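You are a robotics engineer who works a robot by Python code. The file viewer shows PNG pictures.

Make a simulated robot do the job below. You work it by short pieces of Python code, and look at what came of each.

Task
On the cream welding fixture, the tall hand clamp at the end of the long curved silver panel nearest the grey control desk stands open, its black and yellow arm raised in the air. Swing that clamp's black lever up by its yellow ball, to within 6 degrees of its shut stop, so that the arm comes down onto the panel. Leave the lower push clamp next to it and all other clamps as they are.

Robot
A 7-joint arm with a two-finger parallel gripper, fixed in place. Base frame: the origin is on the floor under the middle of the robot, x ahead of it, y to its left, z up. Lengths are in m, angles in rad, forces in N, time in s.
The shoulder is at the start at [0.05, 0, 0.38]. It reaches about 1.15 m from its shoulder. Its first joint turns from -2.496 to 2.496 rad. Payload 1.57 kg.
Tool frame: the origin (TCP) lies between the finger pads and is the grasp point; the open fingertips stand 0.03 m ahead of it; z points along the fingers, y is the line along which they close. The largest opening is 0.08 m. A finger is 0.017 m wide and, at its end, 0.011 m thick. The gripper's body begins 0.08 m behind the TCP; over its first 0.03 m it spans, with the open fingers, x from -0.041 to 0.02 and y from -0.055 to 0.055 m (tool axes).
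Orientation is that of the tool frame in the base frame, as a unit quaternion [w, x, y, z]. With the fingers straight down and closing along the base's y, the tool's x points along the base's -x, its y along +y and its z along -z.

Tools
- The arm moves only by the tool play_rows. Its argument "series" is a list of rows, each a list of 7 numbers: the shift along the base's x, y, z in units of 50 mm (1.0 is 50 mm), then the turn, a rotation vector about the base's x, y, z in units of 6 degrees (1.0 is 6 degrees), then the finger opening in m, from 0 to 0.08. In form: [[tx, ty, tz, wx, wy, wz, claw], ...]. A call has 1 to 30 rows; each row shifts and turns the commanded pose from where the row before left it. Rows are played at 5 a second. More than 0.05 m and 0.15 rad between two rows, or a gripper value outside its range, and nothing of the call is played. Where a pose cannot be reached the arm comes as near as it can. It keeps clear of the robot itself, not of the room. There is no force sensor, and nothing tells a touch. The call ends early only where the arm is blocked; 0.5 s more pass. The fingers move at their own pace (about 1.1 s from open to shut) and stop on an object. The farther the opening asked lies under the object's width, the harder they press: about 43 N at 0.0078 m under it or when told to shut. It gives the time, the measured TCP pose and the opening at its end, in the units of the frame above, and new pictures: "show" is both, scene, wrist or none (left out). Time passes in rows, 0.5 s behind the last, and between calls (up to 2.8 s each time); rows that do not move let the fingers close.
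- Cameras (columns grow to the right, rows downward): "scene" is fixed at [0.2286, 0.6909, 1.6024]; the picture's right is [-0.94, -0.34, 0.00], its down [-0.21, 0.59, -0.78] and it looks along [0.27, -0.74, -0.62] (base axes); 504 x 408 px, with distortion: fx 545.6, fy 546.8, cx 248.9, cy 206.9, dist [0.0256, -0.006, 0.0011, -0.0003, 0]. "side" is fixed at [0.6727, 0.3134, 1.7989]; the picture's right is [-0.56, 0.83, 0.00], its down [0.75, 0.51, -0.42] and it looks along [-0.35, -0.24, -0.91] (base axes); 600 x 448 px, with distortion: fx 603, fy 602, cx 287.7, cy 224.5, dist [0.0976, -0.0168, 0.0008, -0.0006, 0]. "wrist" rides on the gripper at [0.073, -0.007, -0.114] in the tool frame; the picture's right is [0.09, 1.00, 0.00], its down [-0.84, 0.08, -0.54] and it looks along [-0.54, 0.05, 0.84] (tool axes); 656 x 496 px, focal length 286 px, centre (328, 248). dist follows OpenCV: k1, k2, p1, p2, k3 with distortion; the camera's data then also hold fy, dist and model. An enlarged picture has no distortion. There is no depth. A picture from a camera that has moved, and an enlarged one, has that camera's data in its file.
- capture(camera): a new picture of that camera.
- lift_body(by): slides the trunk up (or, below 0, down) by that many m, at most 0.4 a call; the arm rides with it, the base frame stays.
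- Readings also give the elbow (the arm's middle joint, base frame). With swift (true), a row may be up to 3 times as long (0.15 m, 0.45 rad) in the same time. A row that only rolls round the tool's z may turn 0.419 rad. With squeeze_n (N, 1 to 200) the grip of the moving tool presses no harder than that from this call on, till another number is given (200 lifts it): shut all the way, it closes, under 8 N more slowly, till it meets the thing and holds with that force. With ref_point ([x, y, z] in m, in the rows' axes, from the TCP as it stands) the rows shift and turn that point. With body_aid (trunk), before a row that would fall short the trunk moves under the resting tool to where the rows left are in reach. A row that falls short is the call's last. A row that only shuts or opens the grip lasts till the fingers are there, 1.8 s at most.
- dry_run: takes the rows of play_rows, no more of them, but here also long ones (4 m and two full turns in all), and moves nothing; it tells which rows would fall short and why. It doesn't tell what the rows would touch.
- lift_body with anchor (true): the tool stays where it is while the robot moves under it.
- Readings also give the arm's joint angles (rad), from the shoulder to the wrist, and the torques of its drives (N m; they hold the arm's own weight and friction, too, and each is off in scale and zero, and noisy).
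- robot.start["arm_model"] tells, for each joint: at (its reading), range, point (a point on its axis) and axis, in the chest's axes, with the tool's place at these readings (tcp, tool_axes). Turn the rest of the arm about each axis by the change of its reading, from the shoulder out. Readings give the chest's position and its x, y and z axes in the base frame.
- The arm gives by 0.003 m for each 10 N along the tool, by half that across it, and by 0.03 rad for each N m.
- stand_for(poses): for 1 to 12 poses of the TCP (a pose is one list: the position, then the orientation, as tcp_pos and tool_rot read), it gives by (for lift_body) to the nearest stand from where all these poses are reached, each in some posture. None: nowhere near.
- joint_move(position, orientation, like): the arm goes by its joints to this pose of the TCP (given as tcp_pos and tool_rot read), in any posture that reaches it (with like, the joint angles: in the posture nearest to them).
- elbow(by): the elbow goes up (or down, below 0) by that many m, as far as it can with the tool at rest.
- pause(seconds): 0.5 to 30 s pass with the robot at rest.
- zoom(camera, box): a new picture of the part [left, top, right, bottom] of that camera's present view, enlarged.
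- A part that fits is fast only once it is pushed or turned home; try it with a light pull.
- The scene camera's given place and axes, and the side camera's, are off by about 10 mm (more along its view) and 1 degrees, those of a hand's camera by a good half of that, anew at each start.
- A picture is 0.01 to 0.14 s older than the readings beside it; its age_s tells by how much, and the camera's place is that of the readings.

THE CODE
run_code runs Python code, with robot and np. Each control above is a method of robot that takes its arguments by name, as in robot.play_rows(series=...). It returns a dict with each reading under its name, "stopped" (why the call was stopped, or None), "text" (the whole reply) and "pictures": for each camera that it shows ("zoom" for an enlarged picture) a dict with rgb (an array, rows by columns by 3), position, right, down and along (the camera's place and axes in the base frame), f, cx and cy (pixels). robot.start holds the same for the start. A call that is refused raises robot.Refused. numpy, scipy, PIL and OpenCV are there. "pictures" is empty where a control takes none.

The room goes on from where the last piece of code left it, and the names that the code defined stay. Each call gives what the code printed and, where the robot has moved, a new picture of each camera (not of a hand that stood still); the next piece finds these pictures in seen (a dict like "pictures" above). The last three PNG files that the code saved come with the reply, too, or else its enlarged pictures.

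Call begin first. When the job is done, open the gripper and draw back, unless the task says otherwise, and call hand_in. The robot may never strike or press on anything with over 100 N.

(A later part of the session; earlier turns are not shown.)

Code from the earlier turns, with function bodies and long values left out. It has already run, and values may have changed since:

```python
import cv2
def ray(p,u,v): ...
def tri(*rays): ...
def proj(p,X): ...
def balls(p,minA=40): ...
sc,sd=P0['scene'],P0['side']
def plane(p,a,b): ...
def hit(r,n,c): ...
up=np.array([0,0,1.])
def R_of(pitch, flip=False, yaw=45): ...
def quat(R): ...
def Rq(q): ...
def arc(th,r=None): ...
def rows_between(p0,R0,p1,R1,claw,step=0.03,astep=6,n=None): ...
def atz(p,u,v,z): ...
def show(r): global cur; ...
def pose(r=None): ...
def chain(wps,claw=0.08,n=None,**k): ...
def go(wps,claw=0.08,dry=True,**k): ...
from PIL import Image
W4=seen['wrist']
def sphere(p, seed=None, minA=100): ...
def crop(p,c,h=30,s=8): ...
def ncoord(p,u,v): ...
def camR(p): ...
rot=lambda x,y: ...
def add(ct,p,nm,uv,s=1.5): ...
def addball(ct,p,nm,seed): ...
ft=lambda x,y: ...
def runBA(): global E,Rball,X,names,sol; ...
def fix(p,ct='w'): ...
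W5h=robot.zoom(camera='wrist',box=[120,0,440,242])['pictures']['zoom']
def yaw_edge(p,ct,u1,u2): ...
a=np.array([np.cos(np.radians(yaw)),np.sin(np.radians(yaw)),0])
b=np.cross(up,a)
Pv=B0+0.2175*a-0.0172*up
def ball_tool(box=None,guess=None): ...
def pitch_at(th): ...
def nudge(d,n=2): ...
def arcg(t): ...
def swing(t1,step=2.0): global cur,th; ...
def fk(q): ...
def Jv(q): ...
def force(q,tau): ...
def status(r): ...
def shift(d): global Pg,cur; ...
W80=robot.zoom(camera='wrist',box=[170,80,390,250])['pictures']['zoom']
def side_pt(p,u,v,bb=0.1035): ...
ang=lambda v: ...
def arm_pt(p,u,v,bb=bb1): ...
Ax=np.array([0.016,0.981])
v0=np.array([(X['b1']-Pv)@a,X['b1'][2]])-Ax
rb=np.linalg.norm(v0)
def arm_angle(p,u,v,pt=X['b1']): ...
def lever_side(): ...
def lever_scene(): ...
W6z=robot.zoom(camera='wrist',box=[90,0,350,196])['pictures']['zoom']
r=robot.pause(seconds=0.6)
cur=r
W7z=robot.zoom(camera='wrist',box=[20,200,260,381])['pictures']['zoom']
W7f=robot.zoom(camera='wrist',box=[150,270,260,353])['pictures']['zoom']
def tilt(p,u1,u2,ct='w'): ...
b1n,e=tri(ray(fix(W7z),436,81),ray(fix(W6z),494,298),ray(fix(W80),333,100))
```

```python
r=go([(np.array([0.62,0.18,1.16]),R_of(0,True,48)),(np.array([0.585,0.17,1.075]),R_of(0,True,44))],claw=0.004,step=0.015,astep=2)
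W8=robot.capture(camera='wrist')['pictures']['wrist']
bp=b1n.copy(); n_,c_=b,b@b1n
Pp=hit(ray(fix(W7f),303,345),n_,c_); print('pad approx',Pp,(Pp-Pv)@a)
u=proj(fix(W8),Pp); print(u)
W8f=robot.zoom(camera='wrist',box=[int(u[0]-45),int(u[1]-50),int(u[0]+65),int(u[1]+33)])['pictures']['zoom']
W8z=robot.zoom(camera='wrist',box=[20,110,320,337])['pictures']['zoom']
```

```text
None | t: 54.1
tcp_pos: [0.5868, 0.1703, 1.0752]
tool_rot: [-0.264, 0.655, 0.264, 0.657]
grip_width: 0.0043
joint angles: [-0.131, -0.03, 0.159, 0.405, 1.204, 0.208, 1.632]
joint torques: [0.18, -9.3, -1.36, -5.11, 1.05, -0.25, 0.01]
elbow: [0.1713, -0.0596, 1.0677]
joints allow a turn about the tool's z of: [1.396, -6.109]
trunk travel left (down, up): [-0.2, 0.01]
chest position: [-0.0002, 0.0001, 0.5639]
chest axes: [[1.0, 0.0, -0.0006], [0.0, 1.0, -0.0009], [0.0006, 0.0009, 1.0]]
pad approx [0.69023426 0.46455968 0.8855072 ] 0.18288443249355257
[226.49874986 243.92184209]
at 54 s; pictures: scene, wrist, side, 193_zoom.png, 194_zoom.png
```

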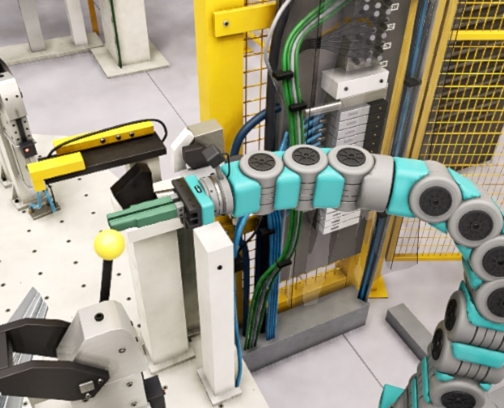

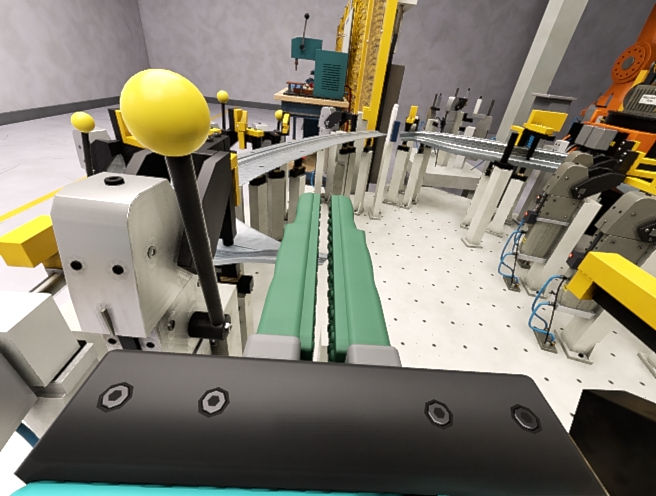

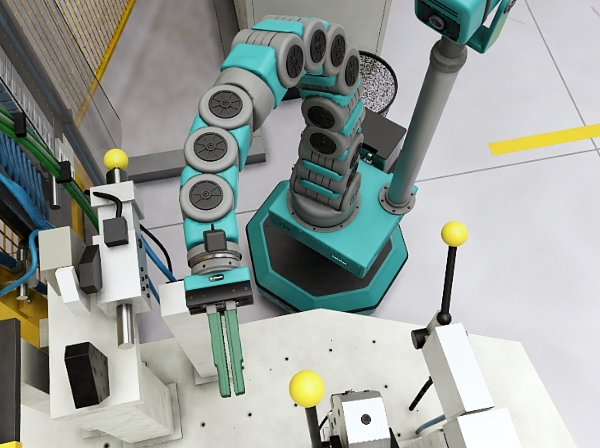

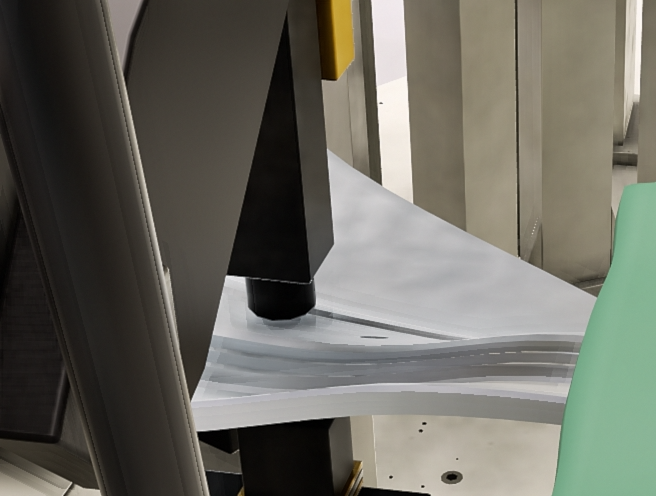

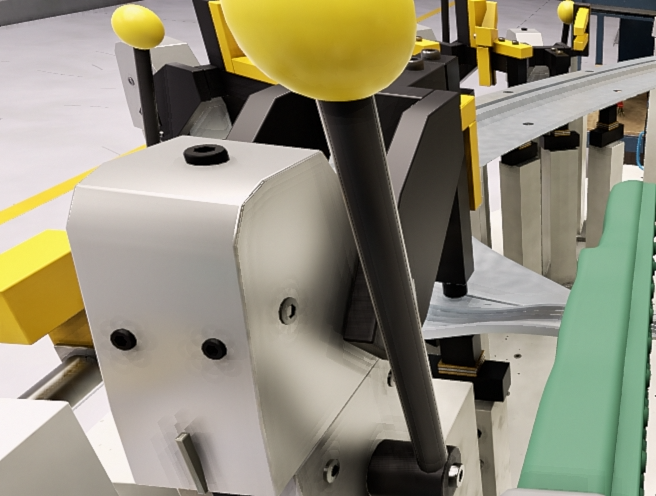

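```python
Pd,e1=tri(ray(fix(W7f),305,343),ray(fix(W8f),282,310)); Hl,e2=tri(ray(fix(W7f),373,411),ray(fix(W8f),373,337)); print('pad',Pd.round(4),e1,'hole',Hl.round(4),e2)
th=76.3
Rp=R_of(-8,True,42); Bc=arcg(76.3); print(Bc,arc(76.3))
r=go([(np.array([0.515,0.135,1.10]),R_of(-3,True,43)),(Bc-0.075*Rp[:,2],Rp)],claw=0.008,step=0.015,astep=2)
B,bt,w=ball_tool(guess=Bc); print(B.round(4),bt.round(4))
print(lever_side())
```

```text
pad [0.6916 0.4642 0.8844] [0.0015399844506993256, 0.001539984450699511] hole [0.6986 0.4301 0.8904] [0.0011668766614875007, 0.0011668766614876028]
[0.56048258 0.25955704 1.11487165] [0.55974818 0.25751541 1.11397702]
None | t: 57.0
tcp_pos: [0.5041, 0.2083, 1.1044]
tool_rot: [-0.269, 0.614, 0.235, 0.703]
grip_width: 0.0086
joint angles: [-0.469, -0.117, 0.293, 0.466, 1.339, 0.035, 1.267]
joint torques: [0.23, -6.1, -2.49, -5.19, 0.19, 0.14, -0.03]
elbow: [0.1242, -0.1034, 1.0436]
joints allow a turn about the tool's z of: [1.745, -6.283]
trunk travel left (down, up): [-0.2, 0.01]
chest position: [-0.0005, -0.0008, 0.565]
chest axes: [[1.0, -0.0001, -0.0002], [0.0001, 1.0, -0.0006], [0.0002, 0.0006, 1.0]]
[0.537  0.2448 1.1201] [ 0.0089 -0.0052  0.0505]
(np.float64(76.24), np.float64(0.4))
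at 57 s; pictures: scene, wrist, side, 199_zoom.png
```

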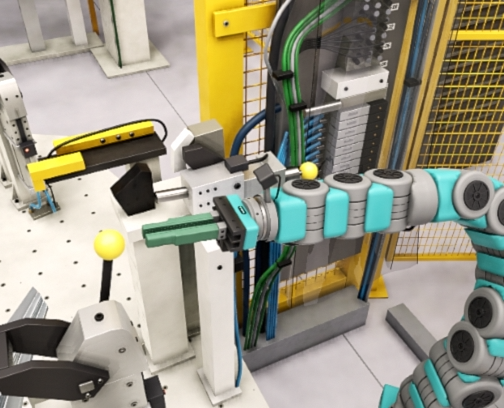

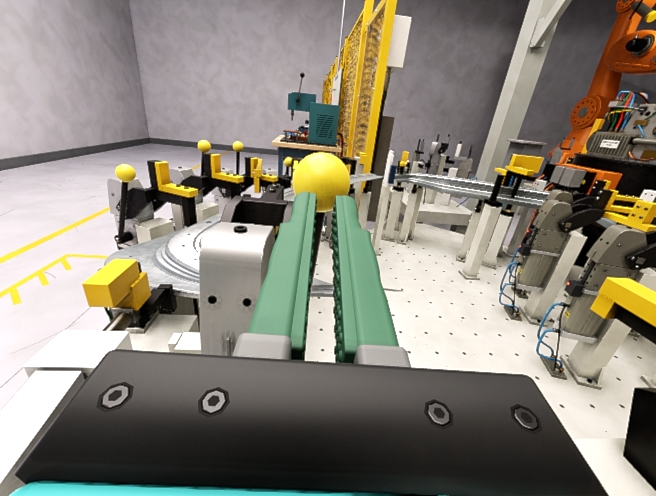

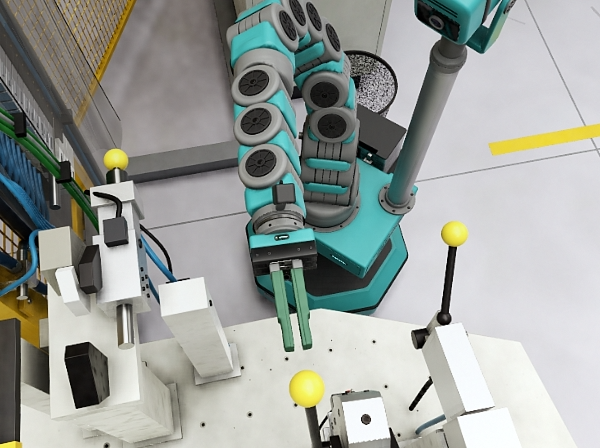

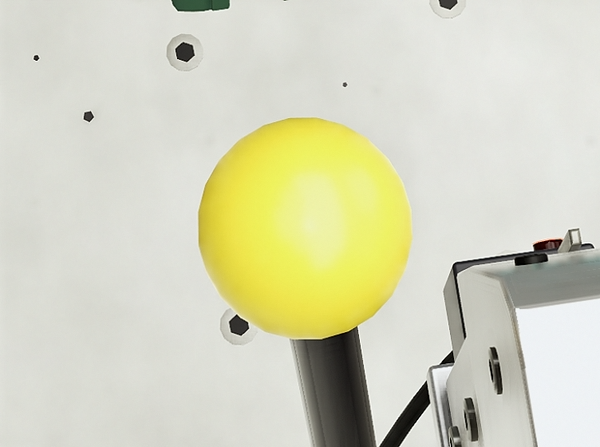

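```python
Rp=R_of(1,True,45)
r=go([(Bc-0.065*Rp[:,2],Rp)],claw=0.008,step=0.005,astep=1.5)
w=robot.zoom(camera='wrist',box=[260,130,390,228])['pictures']['zoom']; q=fix(w); p,R=pose()
print(R.T@(Bc-p))
im=w['rgb'].copy(); u=proj(q,Bc); rr=q['f']*0.02/np.linalg.norm(Bc-q['position'])
cv2.circle(im,(int(u[0]),int(u[1])),int(rr),(255,0,0),1); Image.fromarray(im).save('chk.png')
```

```text
None | t: 59.4
tcp_pos: [0.5149, 0.2154, 1.1158]
tool_rot: [-0.267, 0.658, 0.275, 0.648]
grip_width: 0.0086
joint angles: [-0.106, -0.073, 0.044, 0.408, 1.264, 0.232, 1.84]
joint torques: [-0.72, -7.5, 0.53, -6.27, 1.2, -0.21, -0.04]
elbow: [0.1021, -0.0149, 1.0862]
joints allow a turn about the tool's z of: [1.222, -6.283]
trunk travel left (down, up): [-0.2, 0.01]
chest position: [-0.0005, -0.0005, 0.565]
chest axes: [[1.0, 0.0, -0.0002], [0.0, 1.0, -0.0011], [0.0002, 0.0011, 1.0]]
[0.00017038 0.0010921  0.06346067]
at 59 s; pictures: scene, wrist, side, chk.png
```

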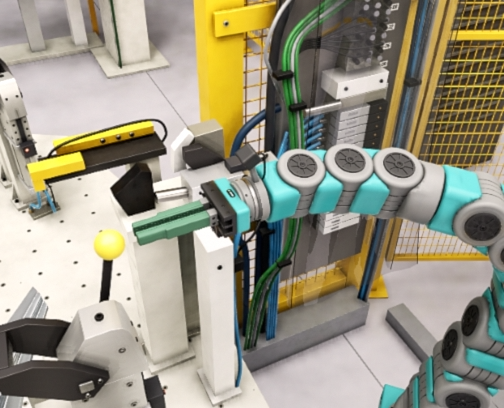

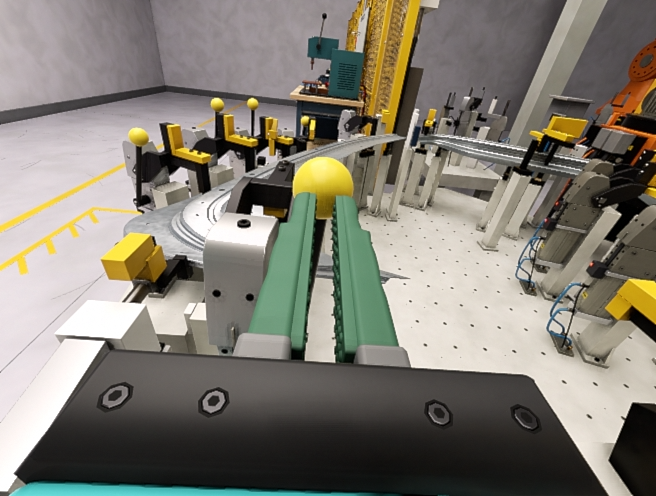

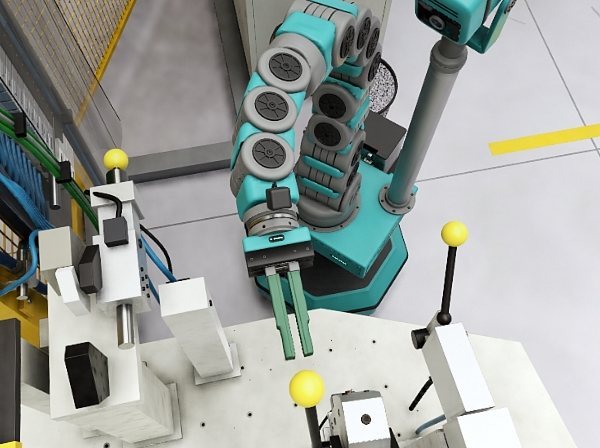

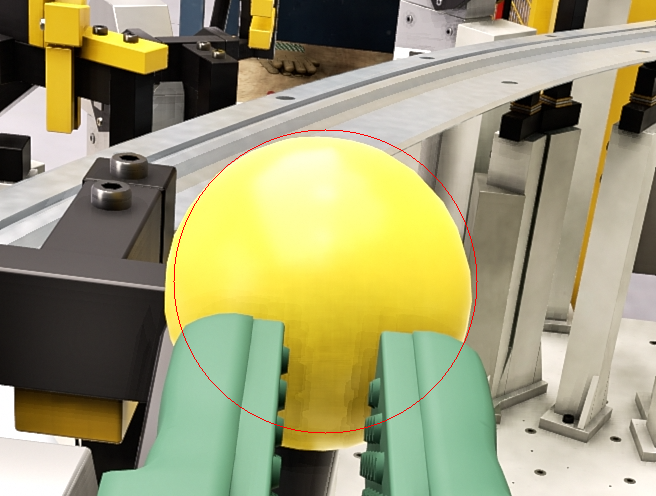

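```python
zt=Rp[:,2]; p0,_=pose(); cmd=0.0
def push(d,extra=np.zeros(3)):
    global cmd,cur
    n=max(1,int(np.ceil(abs(d)/0.003)))
    r=robot.play_rows(series=[[*map(float,(zt*d+extra)/n/0.05),0,0,0,0.008]]*n); cur=r; cmd+=d
    p,R=pose(); F,e=force(r['joint angles'],r['joint torques']); adv=(p-p0)@zt
    ls=lever_side()
    print('cmd %.1f adv %.1f lag %.1f'%(cmd*1e3,adv*1e3,(cmd-adv)*1e3),'off',(Rp.T@(p-p0)*1e3).round(1)[:2],'F',(Rp.T@F).round(1),'lever',ls,'w',r['grip_width'],r['stopped'])
    return cmd-adv,F@zt,ls[0]
push(0.011,-0.001*up)
for i in range(7):
    lag,F,ls=push(0.003)
    if lag>0.0135 or F>48 or ls>78 or cur['stopped']: break
```

```text
cmd 11.0 adv 11.6 lag -0.6 off [-0.7  3.1] F [ 0.5 -0.1 -2.7] lever (np.float64(76.24), np.float64(0.4)) w 0.0086 None
cmd 14.0 adv 15.2 lag -1.2 off [-0.9  1.9] F [ 0.6 -0.1 -3. ] lever (np.float64(76.24), np.float64(0.4)) w 0.0086 None
cmd 17.0 adv 14.6 lag 2.4 off [-0.8  1.7] F [-1.1 -1.   1.5] lever (np.float64(76.24), np.float64(0.4)) w 0.0087 None
cmd 20.0 adv 14.7 lag 5.3 off [-0.7  1.8] F [3.4 0.7 7.1] lever (np.float64(76.24), np.float64(0.4)) w 0.0088 None
cmd 23.0 adv 15.1 lag 7.9 off [-0.5  1.9] F [ 6.1  0.7 14.4] lever (np.float64(76.3), np.float64(0.4)) w 0.0088 None
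cmd 26.0 adv 15.4 lag 10.6 off [-0.6  2.8] F [ 7.1 -1.  21.9] lever (np.float64(76.4), np.float64(0.4)) w 0.0087 None
cmd 29.0 adv 15.8 lag 13.2 off [-0.5  2.9] F [ 4.5 -1.4 27.3] lever (np.float64(76.48), np.float64(0.4)) w 0.0087 None
cmd 32.0 adv 17.8 lag 14.2 off [-0.8  1.6] F [ 5.4 -1.9 33.7] lever (np.float64(76.64), np.float64(0.4)) w 0.0087 None
at 64 s; pictures: scene, wrist, side, 216_zoom.png, 218_zoom.png, 220_zoom.png
```

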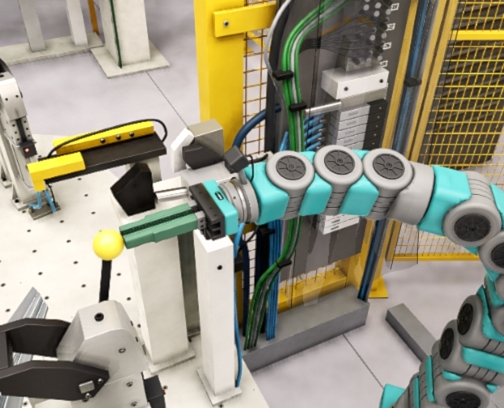

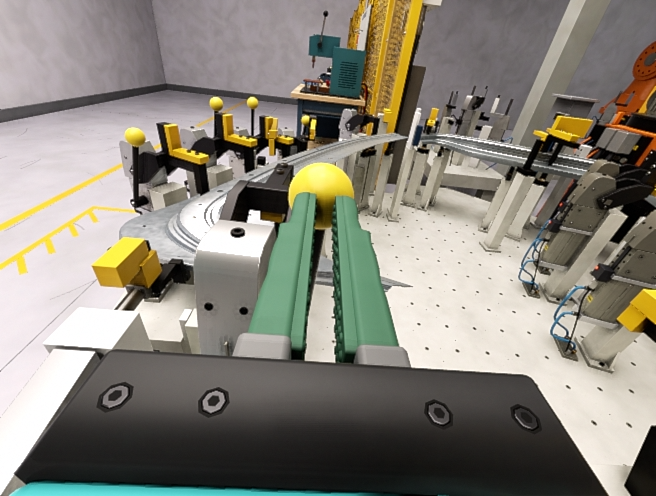

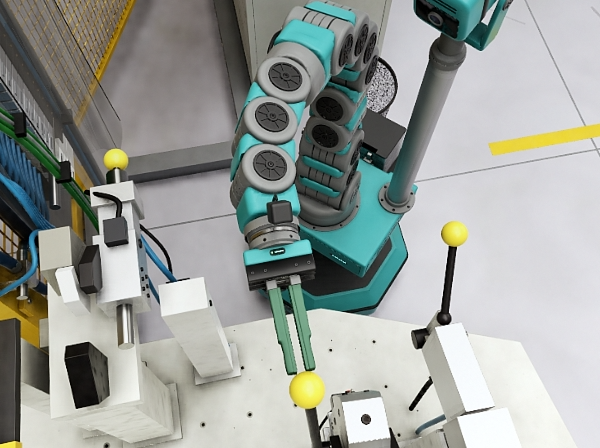

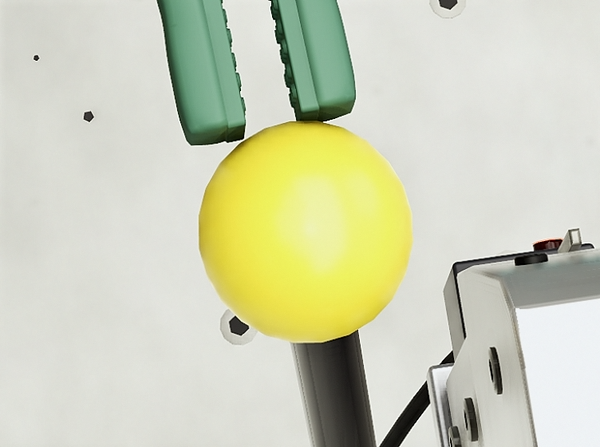

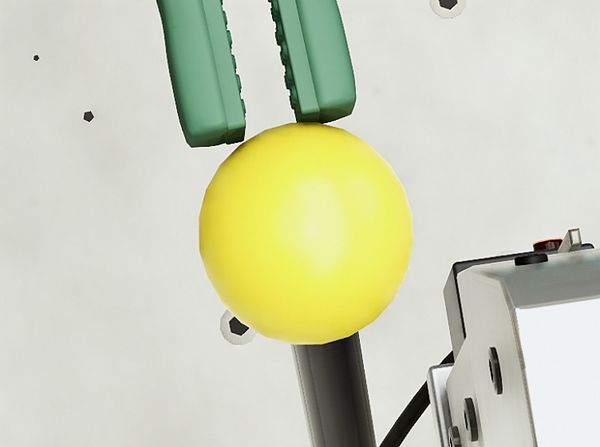

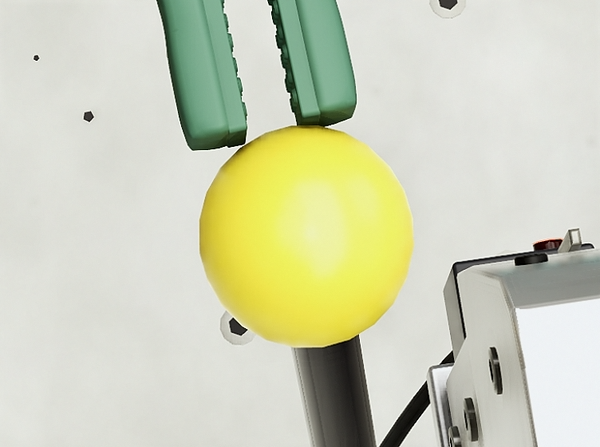

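```python
for i in range(2):
    lag,F,ls=push(0.002)
    if lag>0.0175 or F>50 or ls>78 or cur['stopped']: break
if ls<78:
    push(-0.012); push(-0.02)
```

```text
cmd 34.0 adv 15.7 lag 18.3 off [0.1 1.8] F [-1.  -1.7  8.5] lever (np.float64(76.36), np.float64(0.5)) w 0.0088 stopped in row 1: the arm was blocked; the commanded pose is now the measured one
cmd 22.0 adv 8.2 lag 13.8 off [-1.5  1.1] F [ 0.1  0.6 -2.9] lever (np.float64(76.24), np.float64(0.4)) w 0.0089 None
cmd 2.0 adv -11.7 lag 13.7 off [-2.7  2.4] F [ 0.4  0.  -1.5] lever (np.float64(76.24), np.float64(0.4)) w 0.0089 None
at 68 s; pictures: scene, wrist, side, 223_zoom.png, 225_zoom.png, 227_zoom.png
```

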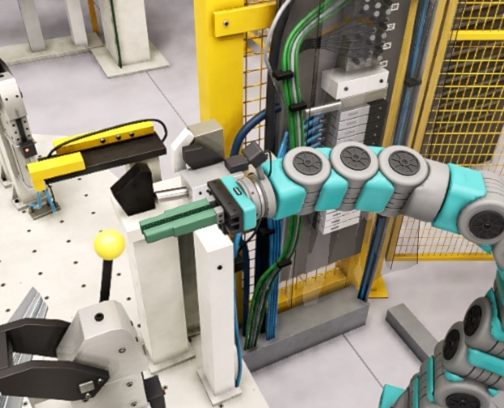

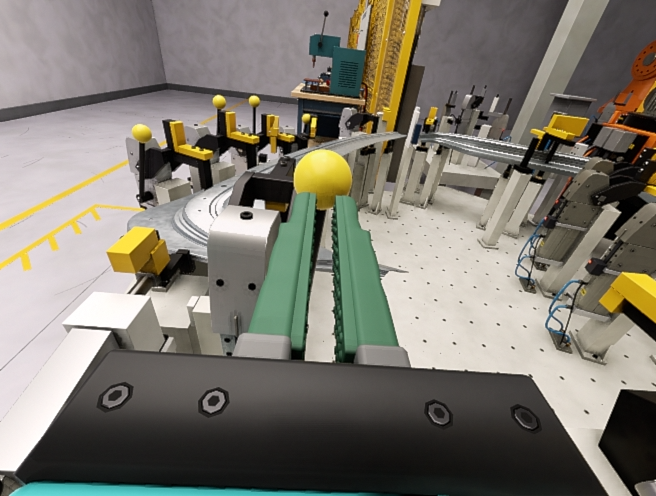

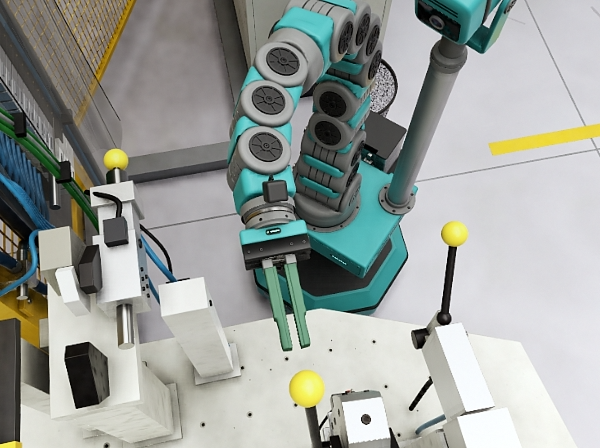

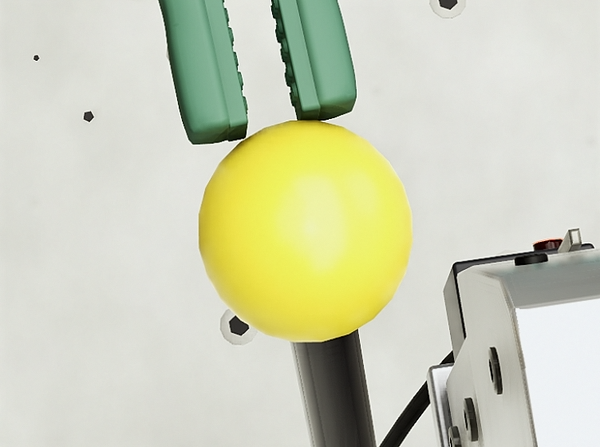

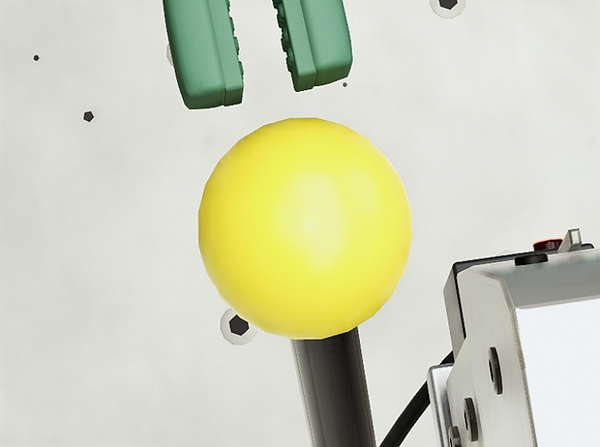

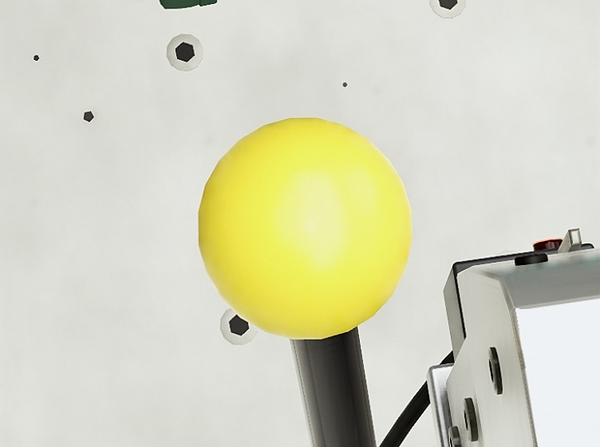

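```python
r=go([(np.array([0.44,0.145,1.125]),R_of(6,True,45))],claw=0.008,step=0.015)
r=go([(np.array([0.39,0.10,1.13]),R_of(10,True,43))],claw=0.08,step=0.012)
r=robot.pause(seconds=3); show(r)
print('lever',lever_side())
s2=robot.capture(camera='side')['pictures']['side']; c2=robot.capture(camera='scene')['pictures']['scene']
print(balls(sd),balls(s2)); print(balls(sc),balls(c2))
Image.fromarray(np.hstack([sd['rgb'],s2['rgb']])).save('cmp_side.png'); Image.fromarray(np.hstack([sc['rgb'],c2['rgb']])).save('cmp_scene.png')
```

```text
None | t: 69.7
tcp_pos: [0.4401, 0.147, 1.1263]
tool_rot: [-0.255, 0.688, 0.285, 0.616]
grip_width: 0.0089
joint angles: [0.168, -0.122, 0.065, 0.403, 1.098, 0.342, 2.026]
joint torques: [0.3, -3.71, 0.81, -4.52, 1.51, -0.61, 0.0]
elbow: [0.0299, -0.0318, 1.0913]
joints allow a turn about the tool's z of: [1.047, -6.283]
trunk travel left (down, up): [-0.2, 0.01]
chest position: [0.0008, -0.0002, 0.5644]
chest axes: [[1.0, 0.0, 0.0004], [0.0, 1.0, -0.001], [-0.0004, 0.001, 1.0]]
None | t: 71.9
tcp_pos: [0.389, 0.0993, 1.13]
tool_rot: [-0.237, 0.712, 0.281, 0.599]
grip_width: 0.0801
joint angles: [0.347, -0.145, 0.113, 0.393, 0.972, 0.41, 2.115]
joint torques: [-0.49, -2.78, -0.08, -4.71, 1.77, -0.59, 0.07]
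elbow: [-0.0151, -0.0355, 1.0865]
joints allow a turn about the tool's z of: [0.698, -6.283]
trunk travel left (down, up): [-0.2, 0.01]
chest position: [0.0006, -0.0003, 0.5644]
chest axes: [[1.0, 0.0, 0.0006], [0.0, 1.0, -0.0009], [-0.0006, 0.0009, 1.0]]
None | t: 74.9
tcp_pos: [0.389, 0.0993, 1.13]
tool_rot: [-0.237, 0.712, 0.281, 0.599]
grip_width: 0.0801
joint angles: [0.347, -0.145, 0.113, 0.393, 0.972, 0.41, 2.115]
joint torques: [-0.11, -1.88, 0.15, -5.15, 1.66, -0.4, 0.02]
elbow: [-0.0151, -0.0355, 1.0865]
trunk travel left (down, up): [-0.2, 0.01]
chest position: [0.0006, -0.0003, 0.5644]
chest axes: [[1.0, 0.0, 0.0007], [0.0, 1.0, -0.0009], [-0.0007, 0.0009, 1.0]]
lever (np.float64(76.24), np.float64(0.5))
[(286.0, 299.3, 13.3, 0.89), (454.0, 233.5, 13.5, 0.89), (115.5, 159.5, 13.0, 0.78)] [(306.1, 388.3, 19.0, 0.9), (454.0, 233.5, 13.5, 0.9), (115.5, 159.5, 13.0, 0.77)]
[(230.8, 303.7, 12.9, 0.89)] [(108.7, 244.2, 16.2, 0.89), (307.1, 171.4, 10.3, 0.72)]
at 75 s; pictures: scene, wrist, side, cmp_side.png, cmp_scene.png
```

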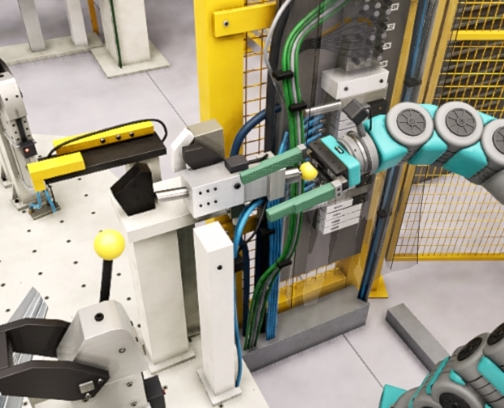

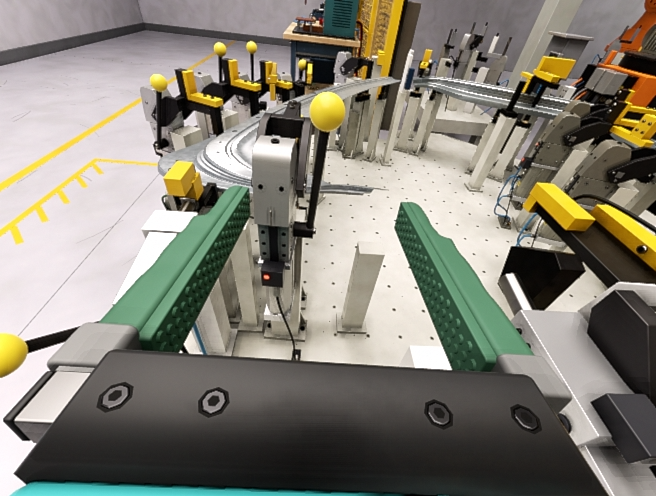

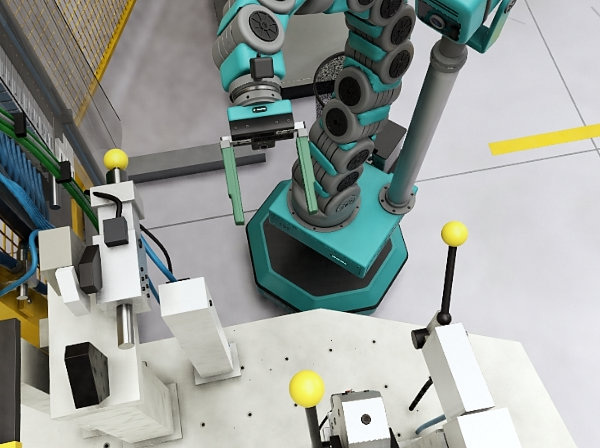

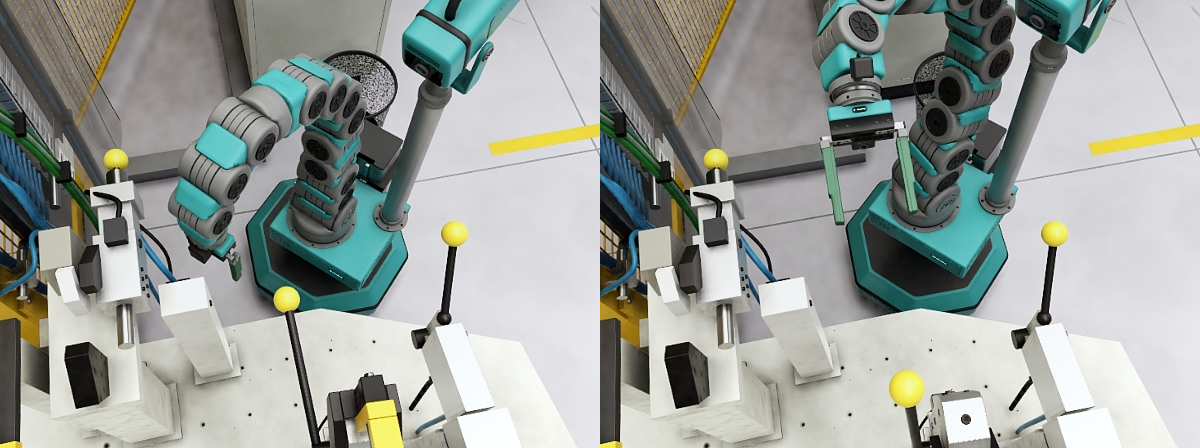

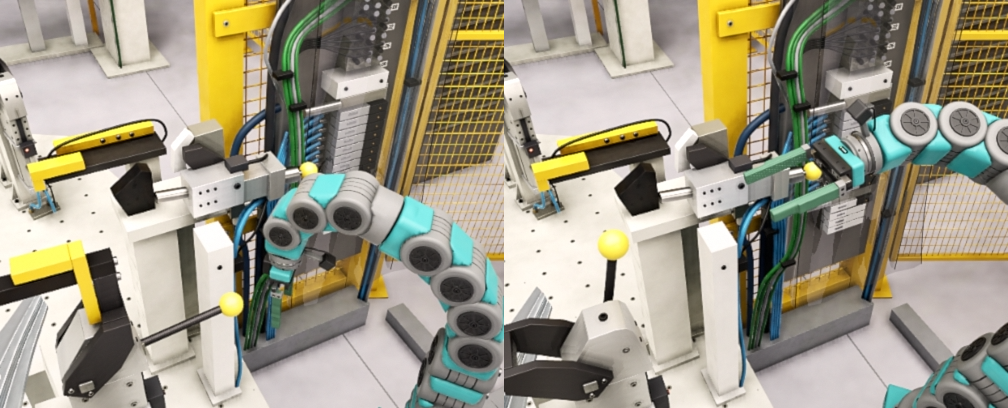

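Request:
hand_in()

```text
Handed in.
```

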